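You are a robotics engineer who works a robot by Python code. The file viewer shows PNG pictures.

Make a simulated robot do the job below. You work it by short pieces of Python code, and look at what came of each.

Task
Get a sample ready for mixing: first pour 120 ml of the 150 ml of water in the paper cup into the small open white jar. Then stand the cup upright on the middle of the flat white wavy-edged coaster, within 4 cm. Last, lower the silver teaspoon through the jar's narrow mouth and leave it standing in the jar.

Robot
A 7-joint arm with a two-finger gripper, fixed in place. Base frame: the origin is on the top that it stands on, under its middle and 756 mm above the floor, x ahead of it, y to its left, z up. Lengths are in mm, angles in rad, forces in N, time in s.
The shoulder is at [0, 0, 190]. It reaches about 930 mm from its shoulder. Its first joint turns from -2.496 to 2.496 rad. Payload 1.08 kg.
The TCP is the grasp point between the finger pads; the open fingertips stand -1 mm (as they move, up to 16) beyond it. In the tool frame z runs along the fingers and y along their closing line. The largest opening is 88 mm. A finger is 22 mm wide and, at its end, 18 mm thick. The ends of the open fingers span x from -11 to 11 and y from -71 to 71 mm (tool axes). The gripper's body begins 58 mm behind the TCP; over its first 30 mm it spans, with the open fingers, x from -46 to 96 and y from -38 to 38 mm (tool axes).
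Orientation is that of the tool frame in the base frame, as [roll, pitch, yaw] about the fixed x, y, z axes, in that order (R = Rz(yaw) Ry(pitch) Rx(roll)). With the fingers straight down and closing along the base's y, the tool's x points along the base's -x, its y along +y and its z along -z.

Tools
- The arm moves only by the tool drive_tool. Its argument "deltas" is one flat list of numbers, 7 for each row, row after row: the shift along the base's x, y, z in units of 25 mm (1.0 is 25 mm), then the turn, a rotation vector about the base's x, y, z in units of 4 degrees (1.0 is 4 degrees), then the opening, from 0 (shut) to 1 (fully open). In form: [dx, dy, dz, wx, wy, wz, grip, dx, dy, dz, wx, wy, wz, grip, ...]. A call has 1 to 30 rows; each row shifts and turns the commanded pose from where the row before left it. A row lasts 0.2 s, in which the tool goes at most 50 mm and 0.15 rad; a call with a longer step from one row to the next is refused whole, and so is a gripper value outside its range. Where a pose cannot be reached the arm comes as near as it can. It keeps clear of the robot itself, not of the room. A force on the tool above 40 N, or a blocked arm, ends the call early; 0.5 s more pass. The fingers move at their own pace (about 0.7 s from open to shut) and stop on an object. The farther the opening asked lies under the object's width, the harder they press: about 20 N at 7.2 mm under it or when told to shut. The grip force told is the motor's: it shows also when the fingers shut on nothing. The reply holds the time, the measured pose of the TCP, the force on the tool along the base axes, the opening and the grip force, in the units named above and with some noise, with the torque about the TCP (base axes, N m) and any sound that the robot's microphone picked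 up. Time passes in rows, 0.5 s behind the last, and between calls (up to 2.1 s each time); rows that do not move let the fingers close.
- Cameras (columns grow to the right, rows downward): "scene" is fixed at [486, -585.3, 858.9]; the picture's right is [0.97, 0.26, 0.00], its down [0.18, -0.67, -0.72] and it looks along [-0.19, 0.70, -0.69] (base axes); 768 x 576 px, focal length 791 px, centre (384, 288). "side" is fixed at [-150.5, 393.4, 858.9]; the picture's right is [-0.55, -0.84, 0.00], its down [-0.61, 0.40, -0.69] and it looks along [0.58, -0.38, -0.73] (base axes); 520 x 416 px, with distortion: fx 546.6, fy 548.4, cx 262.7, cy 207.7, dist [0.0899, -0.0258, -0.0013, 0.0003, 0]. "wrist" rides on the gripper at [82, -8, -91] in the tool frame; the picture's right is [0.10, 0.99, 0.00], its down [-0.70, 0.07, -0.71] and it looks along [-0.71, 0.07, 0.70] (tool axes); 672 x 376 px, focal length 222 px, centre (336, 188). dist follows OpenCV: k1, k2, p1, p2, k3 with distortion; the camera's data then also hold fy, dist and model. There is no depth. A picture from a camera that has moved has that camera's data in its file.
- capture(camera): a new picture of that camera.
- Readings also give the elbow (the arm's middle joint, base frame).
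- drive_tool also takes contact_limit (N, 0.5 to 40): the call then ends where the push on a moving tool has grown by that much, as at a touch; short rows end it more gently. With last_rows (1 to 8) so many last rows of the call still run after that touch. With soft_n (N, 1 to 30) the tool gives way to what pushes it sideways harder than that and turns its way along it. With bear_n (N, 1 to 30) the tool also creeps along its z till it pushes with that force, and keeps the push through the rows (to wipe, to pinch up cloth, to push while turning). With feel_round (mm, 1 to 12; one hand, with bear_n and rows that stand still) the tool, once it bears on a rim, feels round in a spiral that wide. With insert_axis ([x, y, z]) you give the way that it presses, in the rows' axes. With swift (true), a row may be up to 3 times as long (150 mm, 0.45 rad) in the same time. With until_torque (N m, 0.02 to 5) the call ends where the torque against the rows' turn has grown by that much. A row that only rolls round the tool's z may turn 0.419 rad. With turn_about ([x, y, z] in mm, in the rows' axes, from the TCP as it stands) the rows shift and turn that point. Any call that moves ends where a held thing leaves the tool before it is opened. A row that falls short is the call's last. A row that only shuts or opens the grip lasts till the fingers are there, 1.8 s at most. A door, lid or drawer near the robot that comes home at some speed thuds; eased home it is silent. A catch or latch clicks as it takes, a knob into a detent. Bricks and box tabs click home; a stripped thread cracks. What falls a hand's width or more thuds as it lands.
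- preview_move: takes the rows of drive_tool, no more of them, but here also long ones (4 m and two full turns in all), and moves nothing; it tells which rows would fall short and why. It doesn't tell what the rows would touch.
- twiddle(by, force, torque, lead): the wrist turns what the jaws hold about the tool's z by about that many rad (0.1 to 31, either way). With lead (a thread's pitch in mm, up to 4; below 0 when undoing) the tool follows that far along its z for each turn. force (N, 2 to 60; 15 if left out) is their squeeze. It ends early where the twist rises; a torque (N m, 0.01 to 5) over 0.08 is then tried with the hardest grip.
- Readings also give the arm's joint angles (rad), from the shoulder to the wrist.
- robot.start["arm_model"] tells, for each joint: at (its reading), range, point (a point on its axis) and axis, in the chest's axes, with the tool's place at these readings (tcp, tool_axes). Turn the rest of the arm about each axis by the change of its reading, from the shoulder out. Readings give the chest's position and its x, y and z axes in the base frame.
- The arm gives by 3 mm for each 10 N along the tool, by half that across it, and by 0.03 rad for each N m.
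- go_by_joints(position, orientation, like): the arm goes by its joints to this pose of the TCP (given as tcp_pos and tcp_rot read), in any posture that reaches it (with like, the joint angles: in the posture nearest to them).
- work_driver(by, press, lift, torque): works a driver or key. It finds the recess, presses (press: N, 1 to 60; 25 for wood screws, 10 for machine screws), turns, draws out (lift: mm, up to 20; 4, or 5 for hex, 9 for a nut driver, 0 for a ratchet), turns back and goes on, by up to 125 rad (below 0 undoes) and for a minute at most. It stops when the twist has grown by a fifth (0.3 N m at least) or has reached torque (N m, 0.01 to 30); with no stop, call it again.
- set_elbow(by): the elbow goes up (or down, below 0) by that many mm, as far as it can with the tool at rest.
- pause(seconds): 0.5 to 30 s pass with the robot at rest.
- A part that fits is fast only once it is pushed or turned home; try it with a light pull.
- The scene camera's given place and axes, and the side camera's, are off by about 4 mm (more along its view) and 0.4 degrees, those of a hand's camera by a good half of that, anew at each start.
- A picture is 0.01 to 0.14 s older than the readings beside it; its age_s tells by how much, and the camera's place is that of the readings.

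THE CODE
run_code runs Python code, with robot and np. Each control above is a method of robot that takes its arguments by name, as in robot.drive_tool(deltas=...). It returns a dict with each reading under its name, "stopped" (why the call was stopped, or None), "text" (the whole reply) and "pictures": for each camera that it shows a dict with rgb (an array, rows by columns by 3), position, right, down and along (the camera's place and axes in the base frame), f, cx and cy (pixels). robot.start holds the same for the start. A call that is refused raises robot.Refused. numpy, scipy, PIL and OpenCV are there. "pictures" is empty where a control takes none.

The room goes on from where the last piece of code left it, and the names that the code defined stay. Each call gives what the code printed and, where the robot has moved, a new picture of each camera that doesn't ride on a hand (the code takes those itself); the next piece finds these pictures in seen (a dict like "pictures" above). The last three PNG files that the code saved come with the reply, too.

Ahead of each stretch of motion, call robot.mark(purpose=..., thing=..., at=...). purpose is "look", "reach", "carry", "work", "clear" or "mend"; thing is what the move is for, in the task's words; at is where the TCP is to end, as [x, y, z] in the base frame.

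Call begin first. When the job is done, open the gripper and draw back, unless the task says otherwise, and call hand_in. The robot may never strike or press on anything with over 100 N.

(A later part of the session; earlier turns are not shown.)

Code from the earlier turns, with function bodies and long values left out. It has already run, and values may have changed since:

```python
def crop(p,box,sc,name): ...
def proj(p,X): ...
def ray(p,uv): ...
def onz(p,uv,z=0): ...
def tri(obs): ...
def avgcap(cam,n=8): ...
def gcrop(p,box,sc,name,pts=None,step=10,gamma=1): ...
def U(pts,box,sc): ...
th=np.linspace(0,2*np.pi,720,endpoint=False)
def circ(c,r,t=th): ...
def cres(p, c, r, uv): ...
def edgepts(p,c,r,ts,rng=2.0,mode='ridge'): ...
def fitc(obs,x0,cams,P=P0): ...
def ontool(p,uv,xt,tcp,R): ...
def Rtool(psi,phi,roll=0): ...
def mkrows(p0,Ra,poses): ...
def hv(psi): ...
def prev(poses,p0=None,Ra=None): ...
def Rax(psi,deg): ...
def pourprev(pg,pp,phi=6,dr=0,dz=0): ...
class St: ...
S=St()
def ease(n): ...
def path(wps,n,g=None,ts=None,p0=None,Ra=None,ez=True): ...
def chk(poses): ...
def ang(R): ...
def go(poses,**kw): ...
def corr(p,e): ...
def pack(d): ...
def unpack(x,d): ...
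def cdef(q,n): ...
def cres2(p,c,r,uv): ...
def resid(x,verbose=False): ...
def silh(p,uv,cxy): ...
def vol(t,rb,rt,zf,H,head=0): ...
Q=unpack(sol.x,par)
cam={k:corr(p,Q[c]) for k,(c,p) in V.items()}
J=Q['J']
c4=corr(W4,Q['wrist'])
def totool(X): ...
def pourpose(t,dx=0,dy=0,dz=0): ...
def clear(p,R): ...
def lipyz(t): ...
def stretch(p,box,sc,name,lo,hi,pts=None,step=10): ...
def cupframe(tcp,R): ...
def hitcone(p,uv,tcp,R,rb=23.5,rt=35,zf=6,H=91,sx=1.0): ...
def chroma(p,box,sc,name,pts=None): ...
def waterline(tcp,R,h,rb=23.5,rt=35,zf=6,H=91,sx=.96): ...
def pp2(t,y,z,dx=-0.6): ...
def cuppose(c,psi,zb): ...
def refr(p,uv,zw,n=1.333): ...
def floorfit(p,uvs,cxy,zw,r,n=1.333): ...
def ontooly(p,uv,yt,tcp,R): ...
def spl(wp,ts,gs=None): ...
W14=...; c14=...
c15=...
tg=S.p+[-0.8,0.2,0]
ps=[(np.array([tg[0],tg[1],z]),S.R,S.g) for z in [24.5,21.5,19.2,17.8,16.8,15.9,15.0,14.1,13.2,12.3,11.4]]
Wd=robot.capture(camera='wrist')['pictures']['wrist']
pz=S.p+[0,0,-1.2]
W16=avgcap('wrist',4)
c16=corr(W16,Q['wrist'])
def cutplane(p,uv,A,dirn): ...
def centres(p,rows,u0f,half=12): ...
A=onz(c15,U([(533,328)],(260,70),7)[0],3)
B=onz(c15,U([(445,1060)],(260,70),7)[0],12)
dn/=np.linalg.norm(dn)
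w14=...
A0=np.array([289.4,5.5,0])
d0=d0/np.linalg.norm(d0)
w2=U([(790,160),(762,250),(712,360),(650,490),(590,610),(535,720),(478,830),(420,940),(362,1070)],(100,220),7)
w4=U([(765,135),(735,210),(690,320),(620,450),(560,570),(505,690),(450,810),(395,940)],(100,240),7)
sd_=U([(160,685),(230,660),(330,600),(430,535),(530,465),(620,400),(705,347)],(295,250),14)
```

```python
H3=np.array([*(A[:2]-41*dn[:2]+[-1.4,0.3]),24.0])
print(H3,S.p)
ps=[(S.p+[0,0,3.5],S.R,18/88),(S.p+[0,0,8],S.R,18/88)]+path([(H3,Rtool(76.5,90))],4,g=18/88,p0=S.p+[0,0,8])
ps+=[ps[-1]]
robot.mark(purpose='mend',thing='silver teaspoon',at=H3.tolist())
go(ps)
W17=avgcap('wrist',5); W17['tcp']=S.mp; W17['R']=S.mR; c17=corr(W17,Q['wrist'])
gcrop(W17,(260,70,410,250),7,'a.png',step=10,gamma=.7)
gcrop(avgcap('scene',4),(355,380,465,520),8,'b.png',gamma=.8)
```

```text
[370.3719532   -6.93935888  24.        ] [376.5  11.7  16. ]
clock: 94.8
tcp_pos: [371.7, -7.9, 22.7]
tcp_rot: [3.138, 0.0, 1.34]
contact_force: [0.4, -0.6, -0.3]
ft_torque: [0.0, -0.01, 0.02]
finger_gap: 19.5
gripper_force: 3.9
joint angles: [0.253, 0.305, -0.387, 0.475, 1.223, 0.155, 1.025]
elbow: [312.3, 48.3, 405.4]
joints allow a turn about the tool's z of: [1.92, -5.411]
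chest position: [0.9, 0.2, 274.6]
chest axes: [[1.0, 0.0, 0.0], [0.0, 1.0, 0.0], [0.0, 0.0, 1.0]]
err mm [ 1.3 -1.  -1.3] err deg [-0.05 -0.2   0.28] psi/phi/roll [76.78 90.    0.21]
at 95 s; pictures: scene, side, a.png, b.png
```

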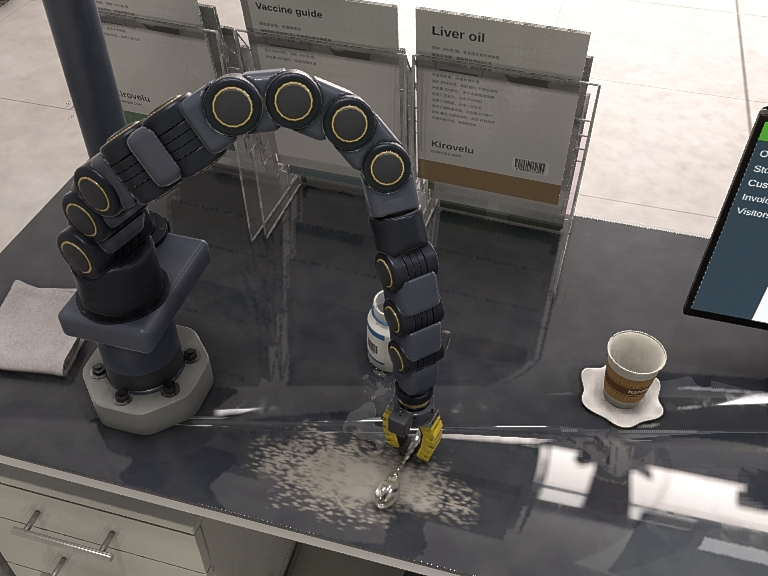

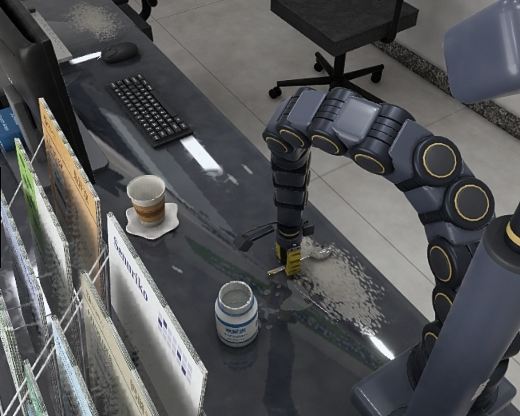

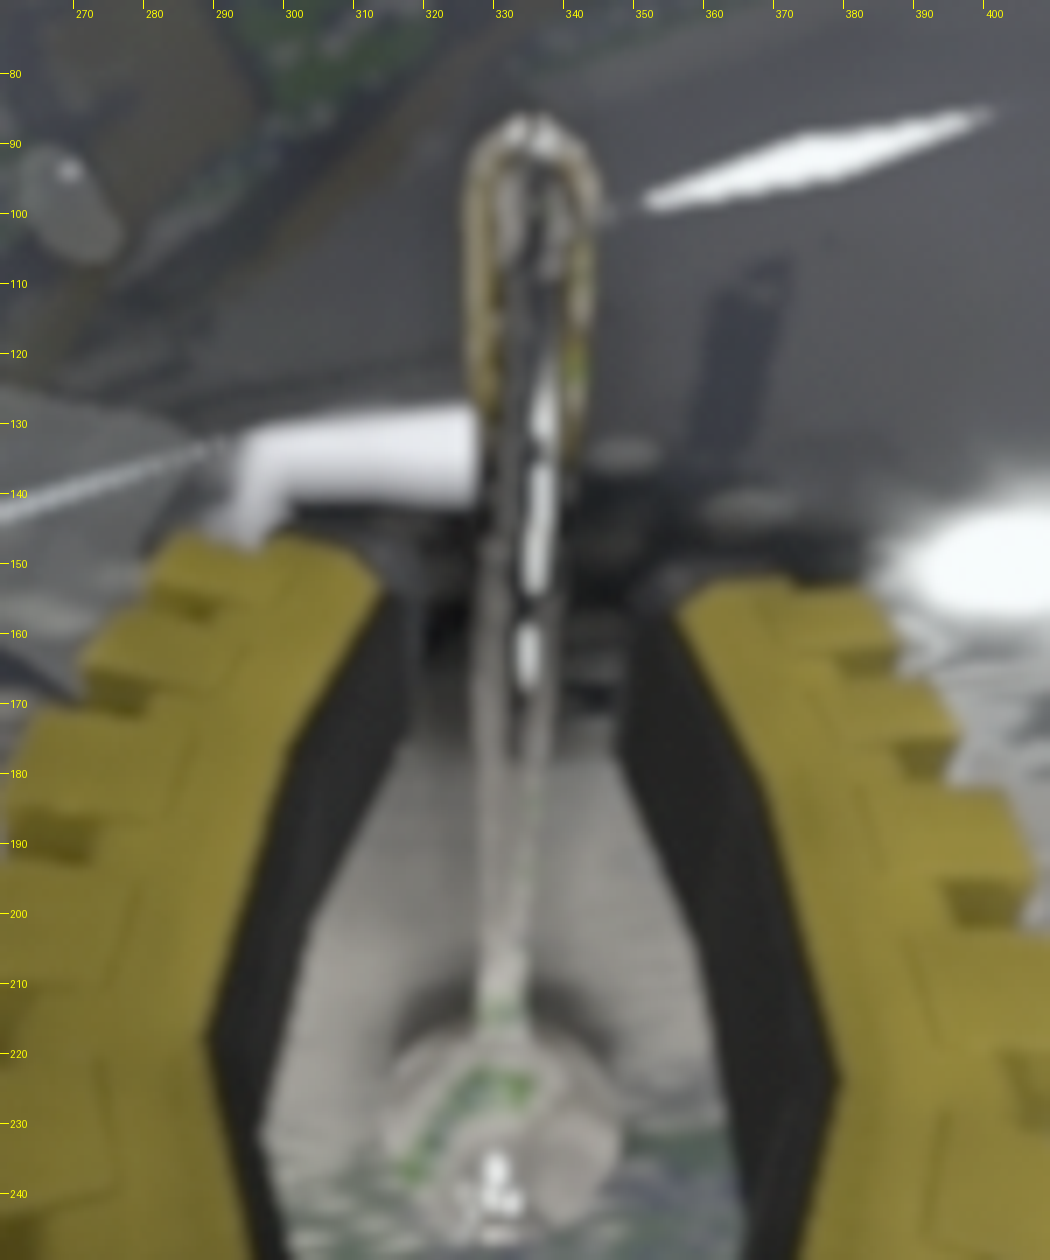

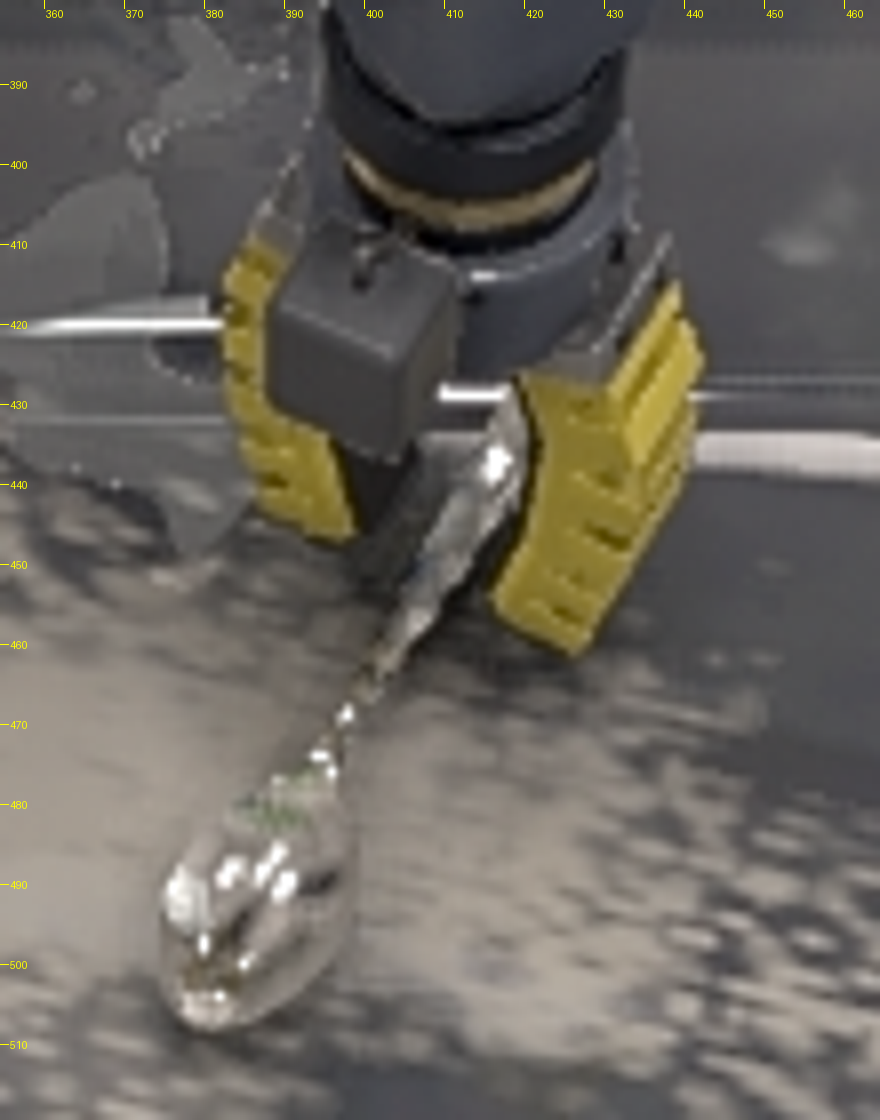

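```python
tp=[]
for uv,z in zip(U([(533,118),(530,300),(520,600),(508,850),(502,1000)],(260,70),7),[3,2.5,5,10,13]):
    X=onz(c17,uv,z); tp.append(S.mR.T@(X-S.mp)); print(X.round(1),tp[-1].round(1))
tp=np.array(tp); k,b=np.polyfit(tp[:,0],tp[:,1],1); print(np.degrees(np.arctan(k)),b)
psiS=76.5-np.degrees(np.arctan(k))
Rs_=Rtool(psiS,90); tg=S.p+S.mR[:,1]*(b-1.7); tg[2]=14.0
ps=path([(tg,Rs_)],5); ps+=[ps[-1]]*2
robot.mark(purpose='reach',thing='silver teaspoon',at=tg.tolist())
r=go(ps)
fz=r['mean force'][2]; dz=-np.clip((9.5-fz)*0.3,0,2.5) if fz>1 else None
print('fz',fz,'dz',dz)
if dz is not None:
    pz=S.p+[0,0,dz]
    r=go([(pz,S.R,10/88),(pz,S.R,0.0),(pz,S.R,0.0),(pz,S.R,0.0)])
W18=avgcap('wrist',4); W18['tcp']=S.mp; W18['R']=S.mR
gcrop(W18,(260,80,410,260),7,'a.png',step=10,gamma=.6)
gcrop(avgcap('scene',4),(355,380,465,520),8,'b.png',gamma=.8)
```

```text
[379.6  32.7   3. ] [41.3 -1.6 19.7]
[377.6  19.    2.5] [27.6 -0.5 20.2]
[373.2  -7.2   5. ] [ 1.   1.3 17.7]
[368.5 -33.3  10. ] [-25.4   2.7  12.7]
[365.2 -52.5  13. ] [-44.9   3.8   9.7]
-3.5356284804183105 1.1298697145679177
clock: 96.3
tcp_pos: [369.8, -7.5, 15.4]
tcp_rot: [3.14, -0.005, 1.394]
contact_force: [-1.5, -0.8, 8.3]
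mean force: [-1.04, 0.16, 8.45]
ft_torque: [-0.03, 0.03, -0.09]
finger_gap: 19.9
gripper_force: 5.3
joint angles: [0.251, 0.314, -0.374, 0.475, 1.218, 0.148, 0.956]
elbow: [321.5, 41.5, 401.1]
joints allow a turn about the tool's z of: [1.92, -5.411]
chest position: [0.9, 0.2, 274.6]
chest axes: [[1.0, 0.0, 0.0001], [0.0, 1.0, 0.0], [-0.0001, 0.0, 1.0]]
err mm [-0.  -0.7  1.4] err deg [ 0.27 -0.14 -0.17] psi/phi/roll [79.87 89.71  0.09]
fz 8.45 dz -0.3150000000000002
clock: 97.9
tcp_pos: [371.5, -8.1, 15.7]
tcp_rot: [-3.139, -0.004, 1.403]
contact_force: [-1.1, -0.5, 11.4]
mean force: [-1.51, 1.44, 11.79]
ft_torque: [0.01, 0.03, 0.0]
finger_gap: 0.1
gripper_force: 17.7
joint angles: [0.253, 0.312, -0.377, 0.473, 1.213, 0.15, 0.958]
elbow: [320.7, 42.5, 399.3]
joints allow a turn about the tool's z of: [1.92, -5.411]
chest position: [0.9, 0.2, 274.6]
chest axes: [[1.0, 0.0, 0.0001], [0.0, 1.0, 0.0], [-0.0001, 0.0, 1.0]]
err mm [ 1.7 -1.3  2. ] err deg [0.25 0.11 0.35] psi/phi/roll [80.39 89.77 -0.15]
at 98 s; pictures: scene, side, a.png, b.png
```

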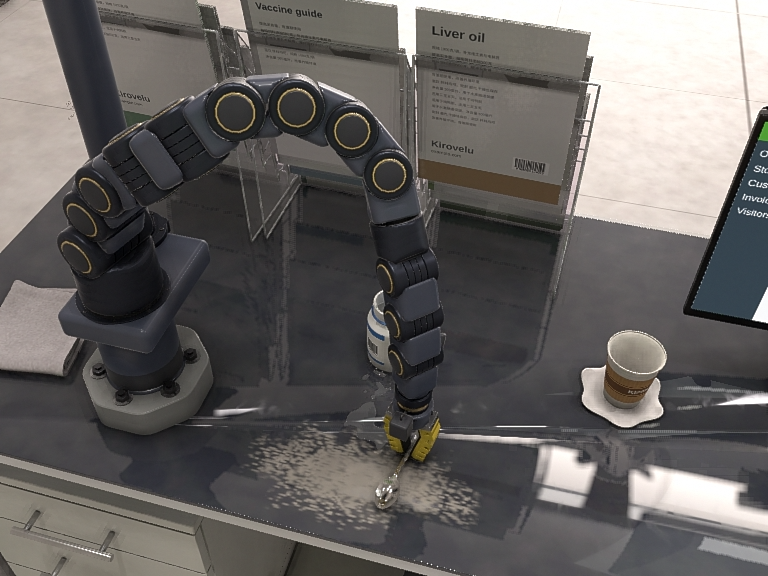

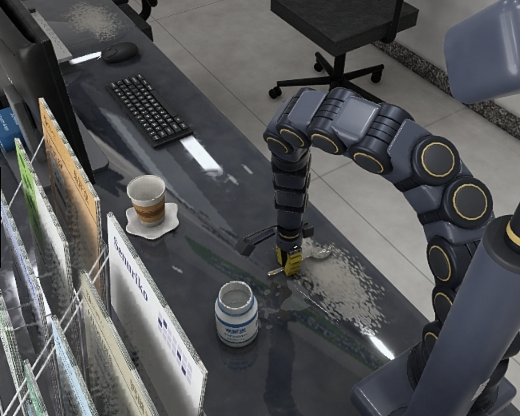

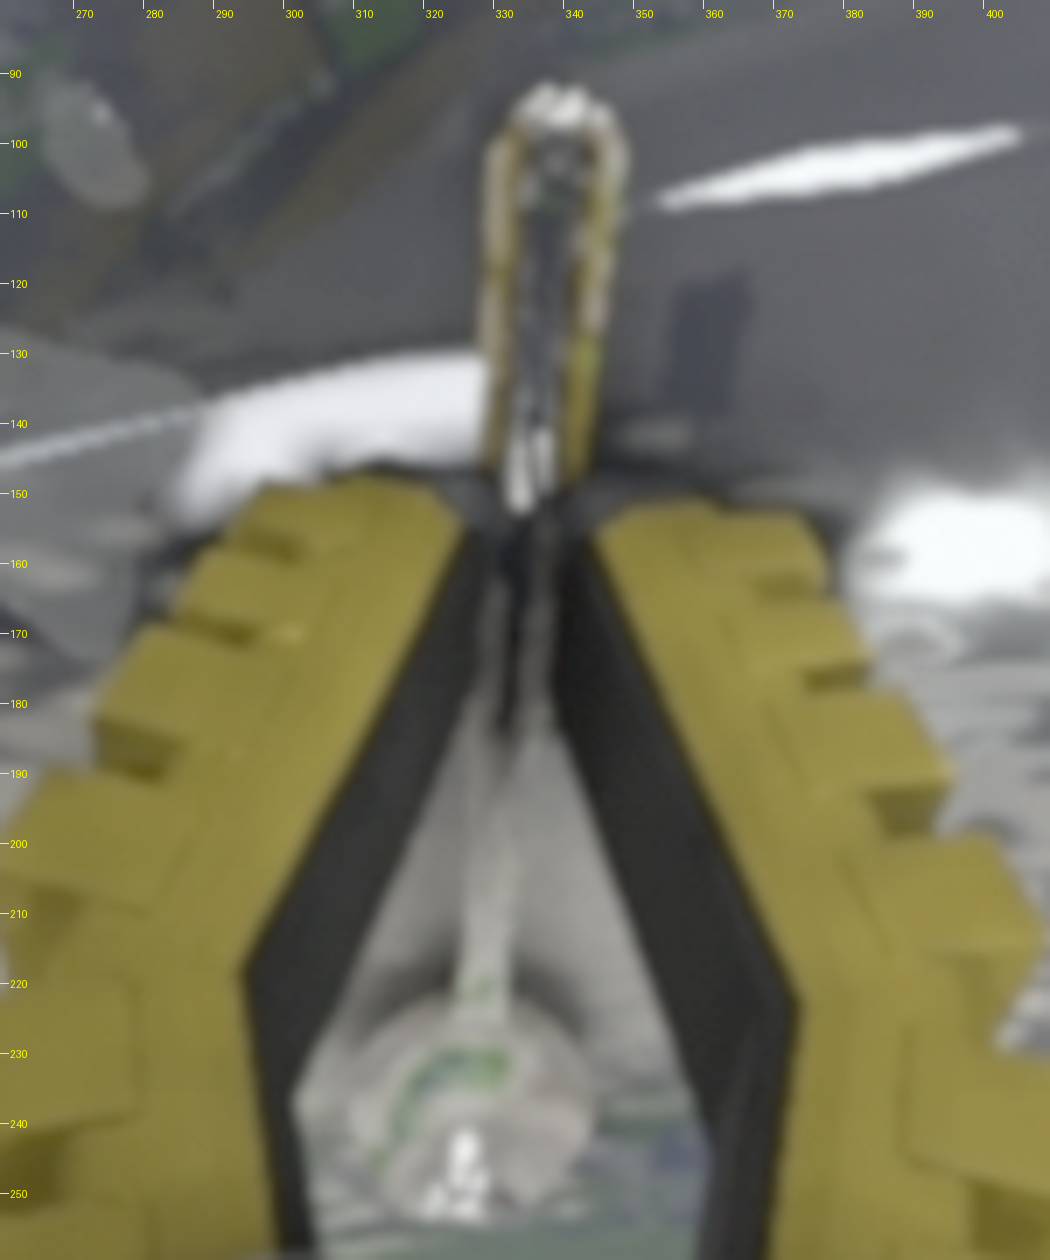

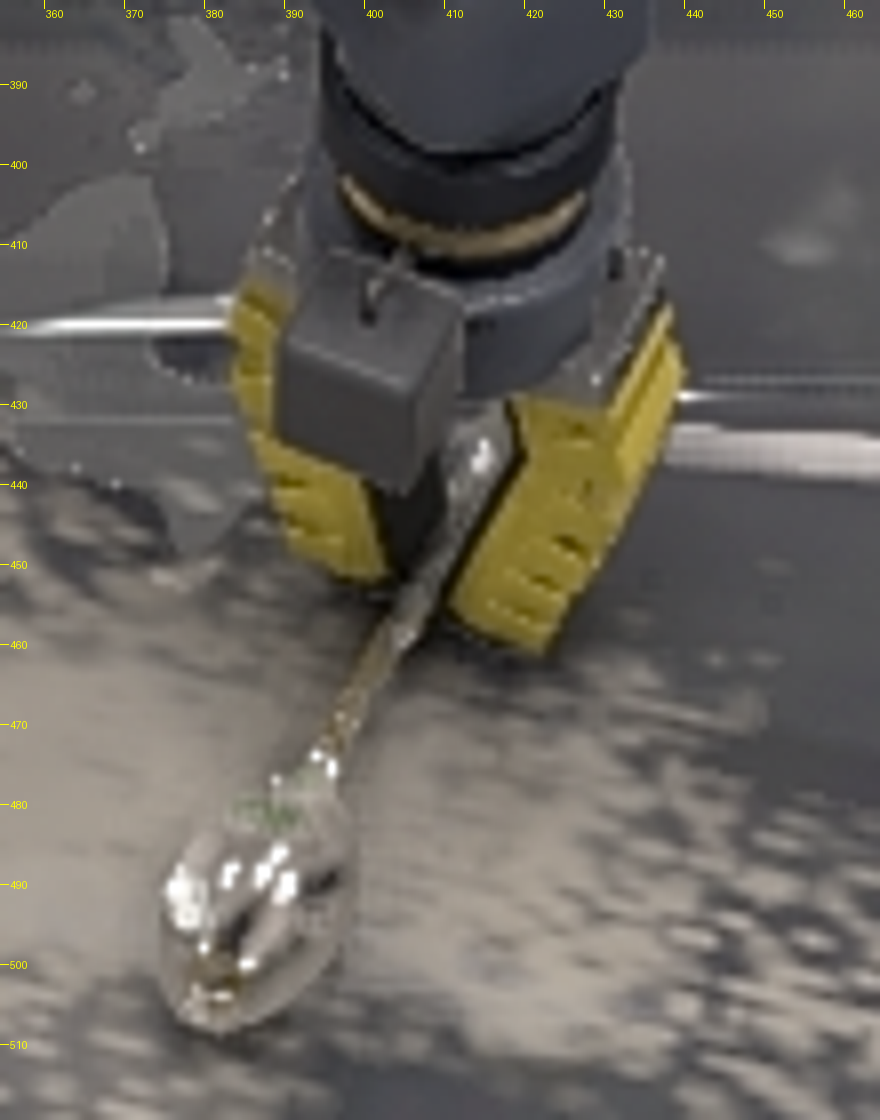

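```python
T=S.p+[-2,4,48]
robot.mark(purpose='carry',thing='silver teaspoon',at=T.tolist())
r=go(path([(T,S.R)],8))
W19=avgcap('wrist',5); W19['tcp']=S.mp; W19['R']=S.mR; c19=corr(W19,Q['wrist'])
gcrop(W19,(260,80,410,275),6,'a.png',step=10,gamma=.6)
P19={c:avgcap(c,5) for c in ['side','scene']}
gcrop(P19['scene'],(355,360,465,510),8,'b.png',gamma=.8)
gcrop(P19['side'],(240,195,350,290),10,'c.png',gamma=.8)
```

```text
clock: 99.8
tcp_pos: [368.8, -2.5, 60.6]
tcp_rot: [-3.137, -0.004, 1.403]
contact_force: [-0.2, 0.6, -0.2]
ft_torque: [0.02, -0.02, -0.01]
finger_gap: 0.1
gripper_force: 16.5
joint angles: [0.229, 0.262, -0.396, 0.487, 1.192, 0.192, 1.005]
elbow: [302.4, 57.9, 435.1]
joints allow a turn about the tool's z of: [1.92, -5.411]
chest position: [0.9, 0.2, 274.6]
chest axes: [[1.0, 0.0, 0.0], [0.0, 1.0, 0.0], [0.0, 0.0, 1.0]]
err mm [ 1.   0.3 -1.1] err deg [0.27 0.22 0.35] psi/phi/roll [80.39 89.77 -0.26]
at 100 s; pictures: scene, side, a.png, b.png, c.png
```

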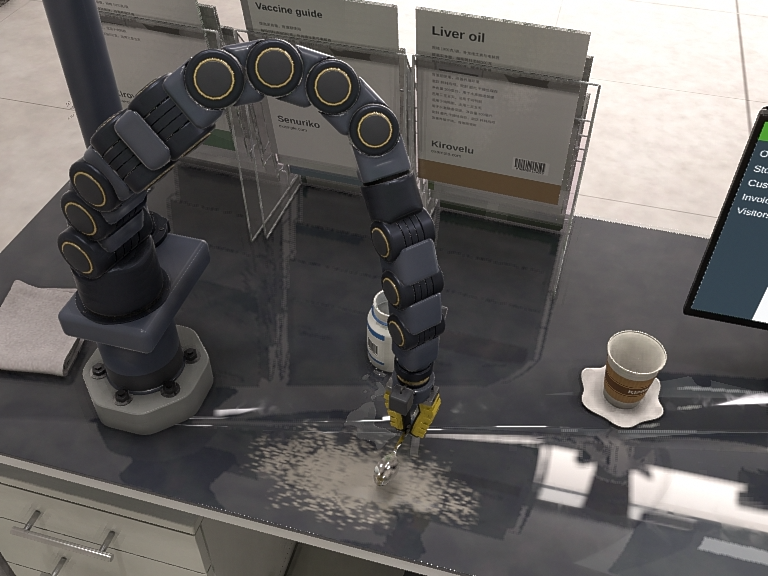

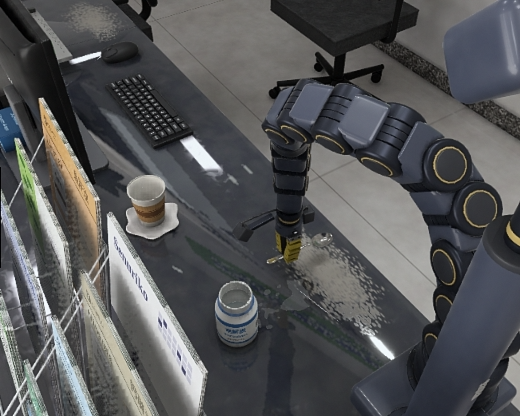

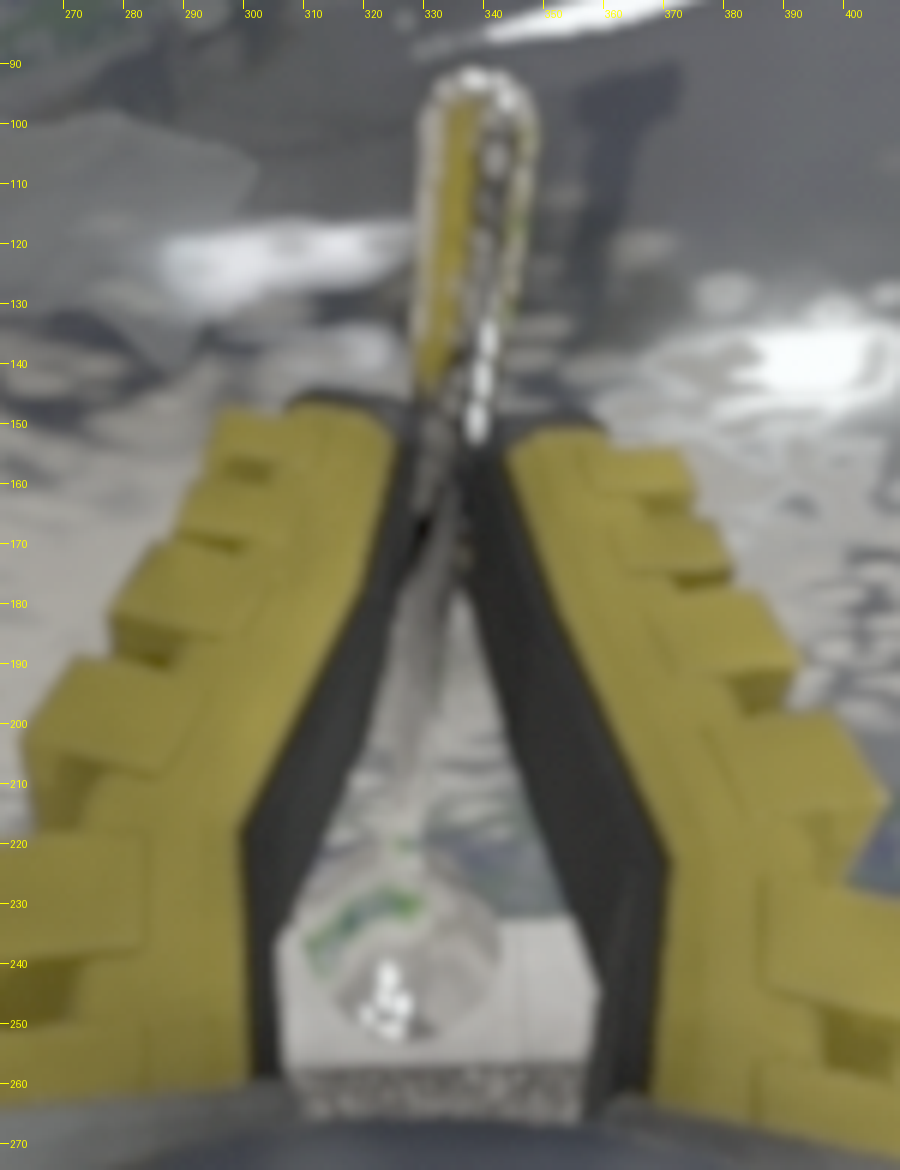

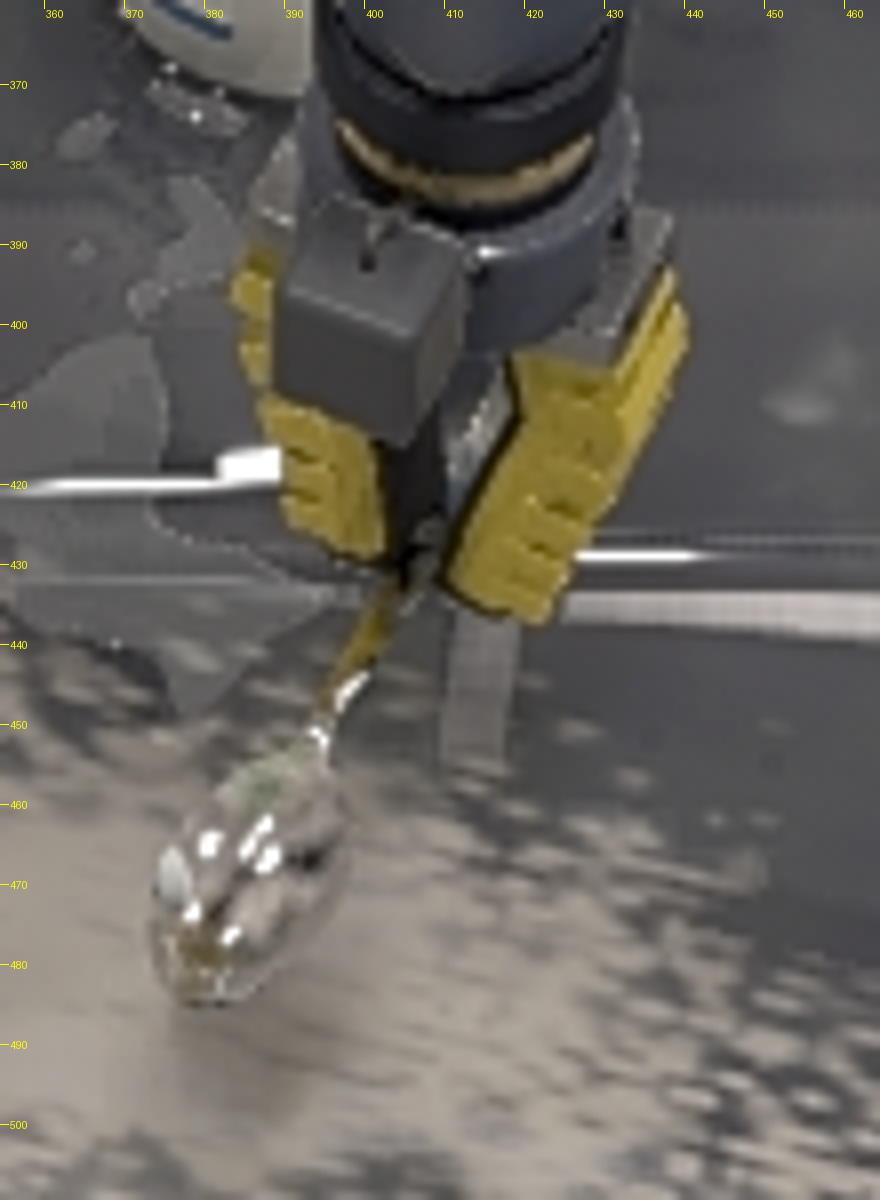

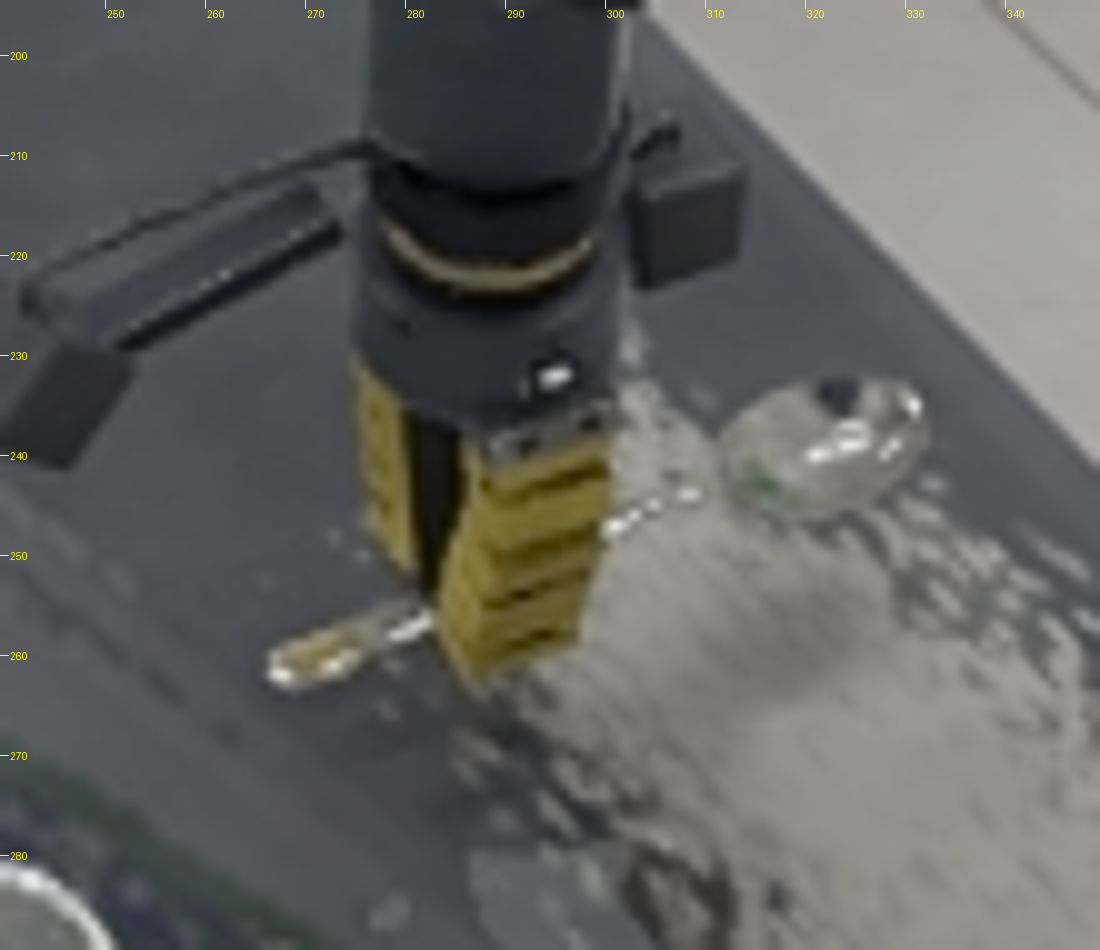

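```python
tipX,er=tri([(cam['sc'],(379.3,485)),(cam['sd'],(332.3,236)),(c19,(324.5,253))]); endX,er2=tri([(cam['sd'],(266,262)),(c19,(339,91))])
tip_t=S.mR.T@(tipX-S.mp); end_t=S.mR.T@(endX-S.mp); print(tip_t,er,end_t,er2)
bowl_t=np.array([-75,tip_t[1],9.5])
Rv=Rtool(90,1)
def over(zt): 
    p=np.array([J[0],J[1]-0.3,0])-Rv@bowl_t; p[2]=zt; return p
top=over(224); print(top)
a0=ang(S.R)[:2]
ps=spl([(S.p,a0),([350,35,160],(83,55)),([318,112,224],(88,14)),(top,(90,1))],[0,8,15,21])
ps+=[ps[-1]]*2
print(np.array([p+R@tip_t for p,R,g in ps]).round())
if chk(ps) and 'every' in prev(ps[1::3]+[(top,Rv,0),(over(170),Rv,0),(over(121),Rv,0),(over(121)+[0,-60,25],Rv,.5)],S.p,S.R)['text']:
    robot.mark(purpose='carry',thing='silver teaspoon',at=top.tolist())
    go(ps)
    W20=avgcap('wrist',5); W20['tcp']=S.mp; W20['R']=S.mR; c20=corr(W20,Q['wrist'])
    tw=S.mp+S.mR@tip_t; print('tip',tw)
    gcrop(W20,(260,80,410,290),6,'a.png',step=10,gamma=.7,pts=np.vstack([proj(c20,circ([*J,109.4],26.4,th[::15])),proj(c20,tw)]))
    P20={c:avgcap(c,5) for c in ['side','scene']}
    gcrop(P20['scene'],(340,200,450,350),8,'b.png',gamma=.8,pts=proj(cam['sc'],[tw,[tw[0],tw[1],109.4]]))
    gcrop(P20['side'],(195,215,295,325),10,'c.png',gamma=.8,pts=proj(cam['sd'],[tw,[tw[0],tw[1],109.4]]))
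```

```text
[-98.5499114    0.89007487   6.8814389 ] [array([-1.,  0.]), array([-0.3, -0.6]), array([ 0. , -0.9])] [41.27549656 -1.14630179 14.59283925] [array([ 0.4, -0.3]), array([ 0., -2.])]
[305.97205504 137.23635583 224.        ]
[[351. -99.  56.]
 [351. -96.  60.]
 [349. -91.  66.]
 [348. -84.  72.]
 [347. -75.  80.]
 [345. -65.  87.]
 [343. -53.  93.]
 [342. -41.  98.]
 [339. -27. 102.]
 [336.  -7. 107.]
 [333.  15. 112.]
 [329.  38. 117.]
 [325.  61. 122.]
 [321.  80. 126.]
 [318.  95. 127.]
 [316. 106. 126.]
 [313. 117. 125.]
 [311. 127. 125.]
 [309. 135. 125.]
 [307. 140. 125.]
 [307. 142. 125.]
 [307. 142. 125.]
 [307. 142. 125.]]
rows 23 max mm 18.4 max deg 6.8
every row is in reach
clock: 104.5
tcp_pos: [306.9, 136.0, 223.6]
tcp_rot: [-3.09, -1.556, 1.516]
contact_force: [0.6, 0.1, -0.3]
mean force: [0.05, -0.41, -0.34]
ft_torque: [-0.01, 0.0, 0.0]
finger_gap: 0.1
gripper_force: 16.0
joint angles: [0.337, 0.307, 0.059, 0.548, 1.143, 0.501, 0.052]
elbow: [295.8, -122.9, 411.4]
joints allow a turn about the tool's z of: [2.967, -3.491]
chest position: [0.9, 0.2, 274.6]
chest axes: [[1.0, 0.0, 0.0], [0.0, 1.0, 0.0], [0.0, 0.0, 1.0]]
err mm [ 0.9 -1.2 -0.4] err deg [ 0.15  0.04 -0.18] psi/phi/roll [ 8.982e+01  8.500e-01 -4.000e-02]
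tip [307.73221483 141.421861   124.95851627]
at 105 s; pictures: scene, side, a.png, b.png, c.png
```

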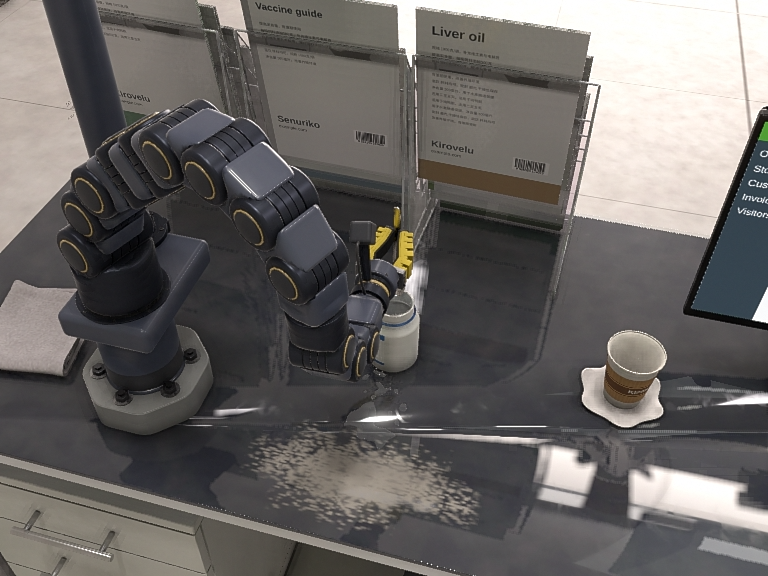

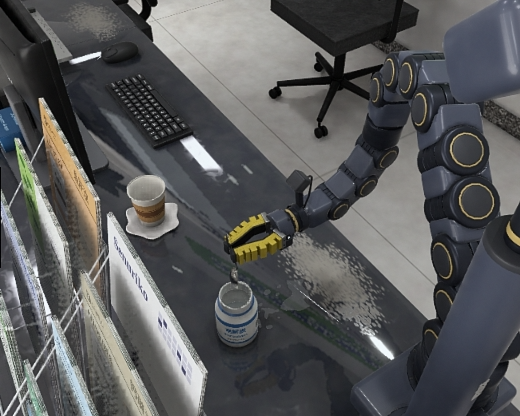

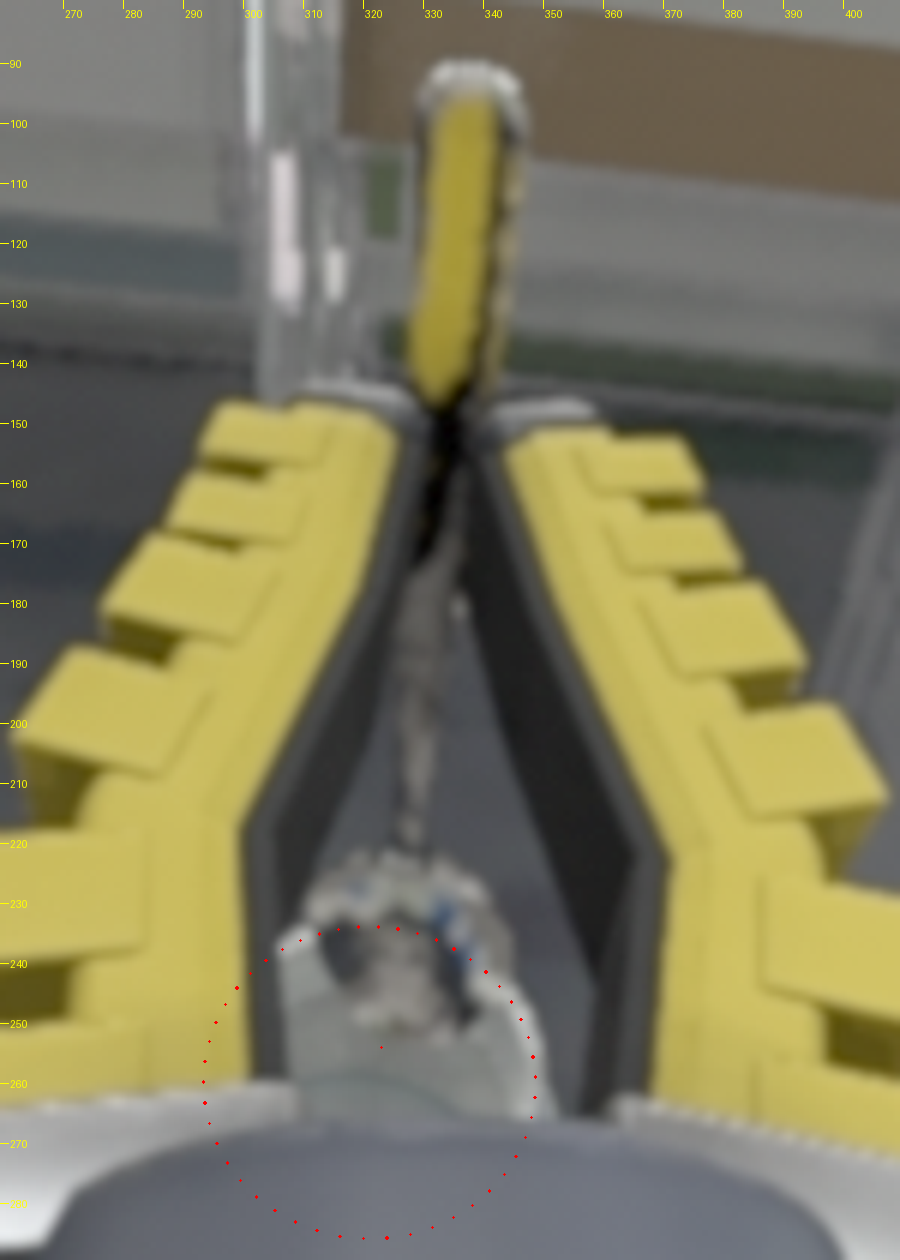

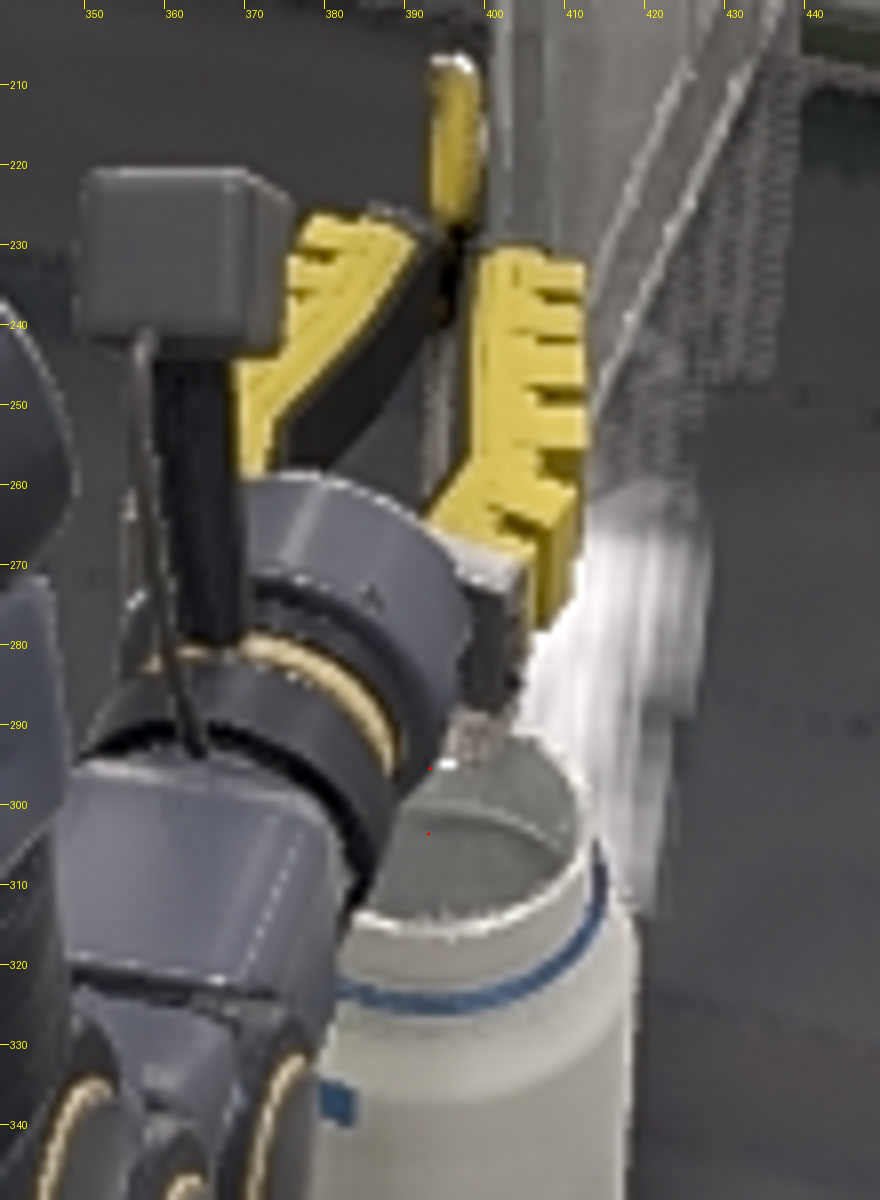

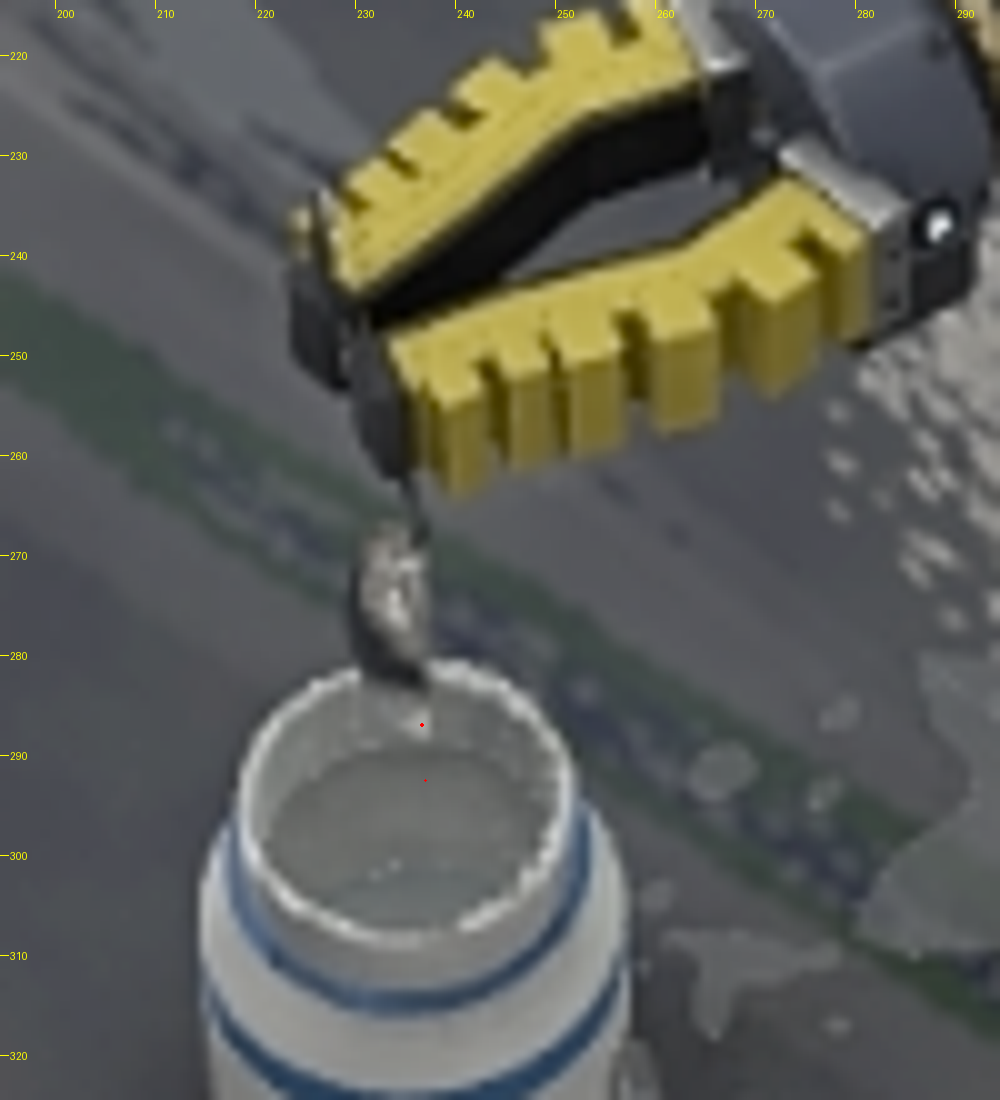

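```python
low=over(123.2)+[-2.0,0.5,0]
zs=224-np.cumsum(np.r_[3,np.full(18,5.0),4,2.5,1.3])
ps=[(np.array([top[0]+(low[0]-top[0])*min(1,(i+1)/3),low[1],z]),Rv,0.0) for i,z in enumerate(zs)]
print(ps[-1][0])
robot.mark(purpose='carry',thing='silver teaspoon',at=ps[-1][0].tolist())
r=go(ps,contact_limit=2.5)
W21=avgcap('wrist',5); W21['tcp']=S.mp; W21['R']=S.mR; c21=corr(W21,Q['wrist'])
gcrop(W21,(250,80,420,290),6,'a.png',step=10,gamma=.8)
P21={c:avgcap(c,5) for c in ['side','scene']}
gcrop(P21['scene'],(340,245,450,385),8,'b.png',gamma=.8)
gcrop(P21['side'],(200,250,300,355),10,'c.png',gamma=.8)
```

```text
[303.97205504 137.73635583 123.2       ]
clock: 109.3
tcp_pos: [304.4, 138.1, 122.3]
tcp_rot: [-3.048, -1.557, 1.473]
contact_force: [0.0, 0.3, 0.4]
ft_torque: [0.04, 0.02, -0.01]
finger_gap: 0.1
gripper_force: 16.6
joint angles: [0.293, 0.431, 0.093, 0.492, 1.115, 0.485, -0.089]
elbow: [321.6, -128.6, 306.8]
joints allow a turn about the tool's z of: [3.142, -3.142]
chest position: [0.9, 0.2, 274.6]
chest axes: [[1.0, 0.0, 0.0], [0.0, 1.0, 0.0], [0.0, 0.0, 1.0]]
err mm [ 0.4  0.4 -0.9] err deg [ 0.21  0.07 -0.24] psi/phi/roll [ 8.976e+01  7.900e-01 -7.000e-02]
at 109 s; pictures: scene, side, a.png, b.png, c.png
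```

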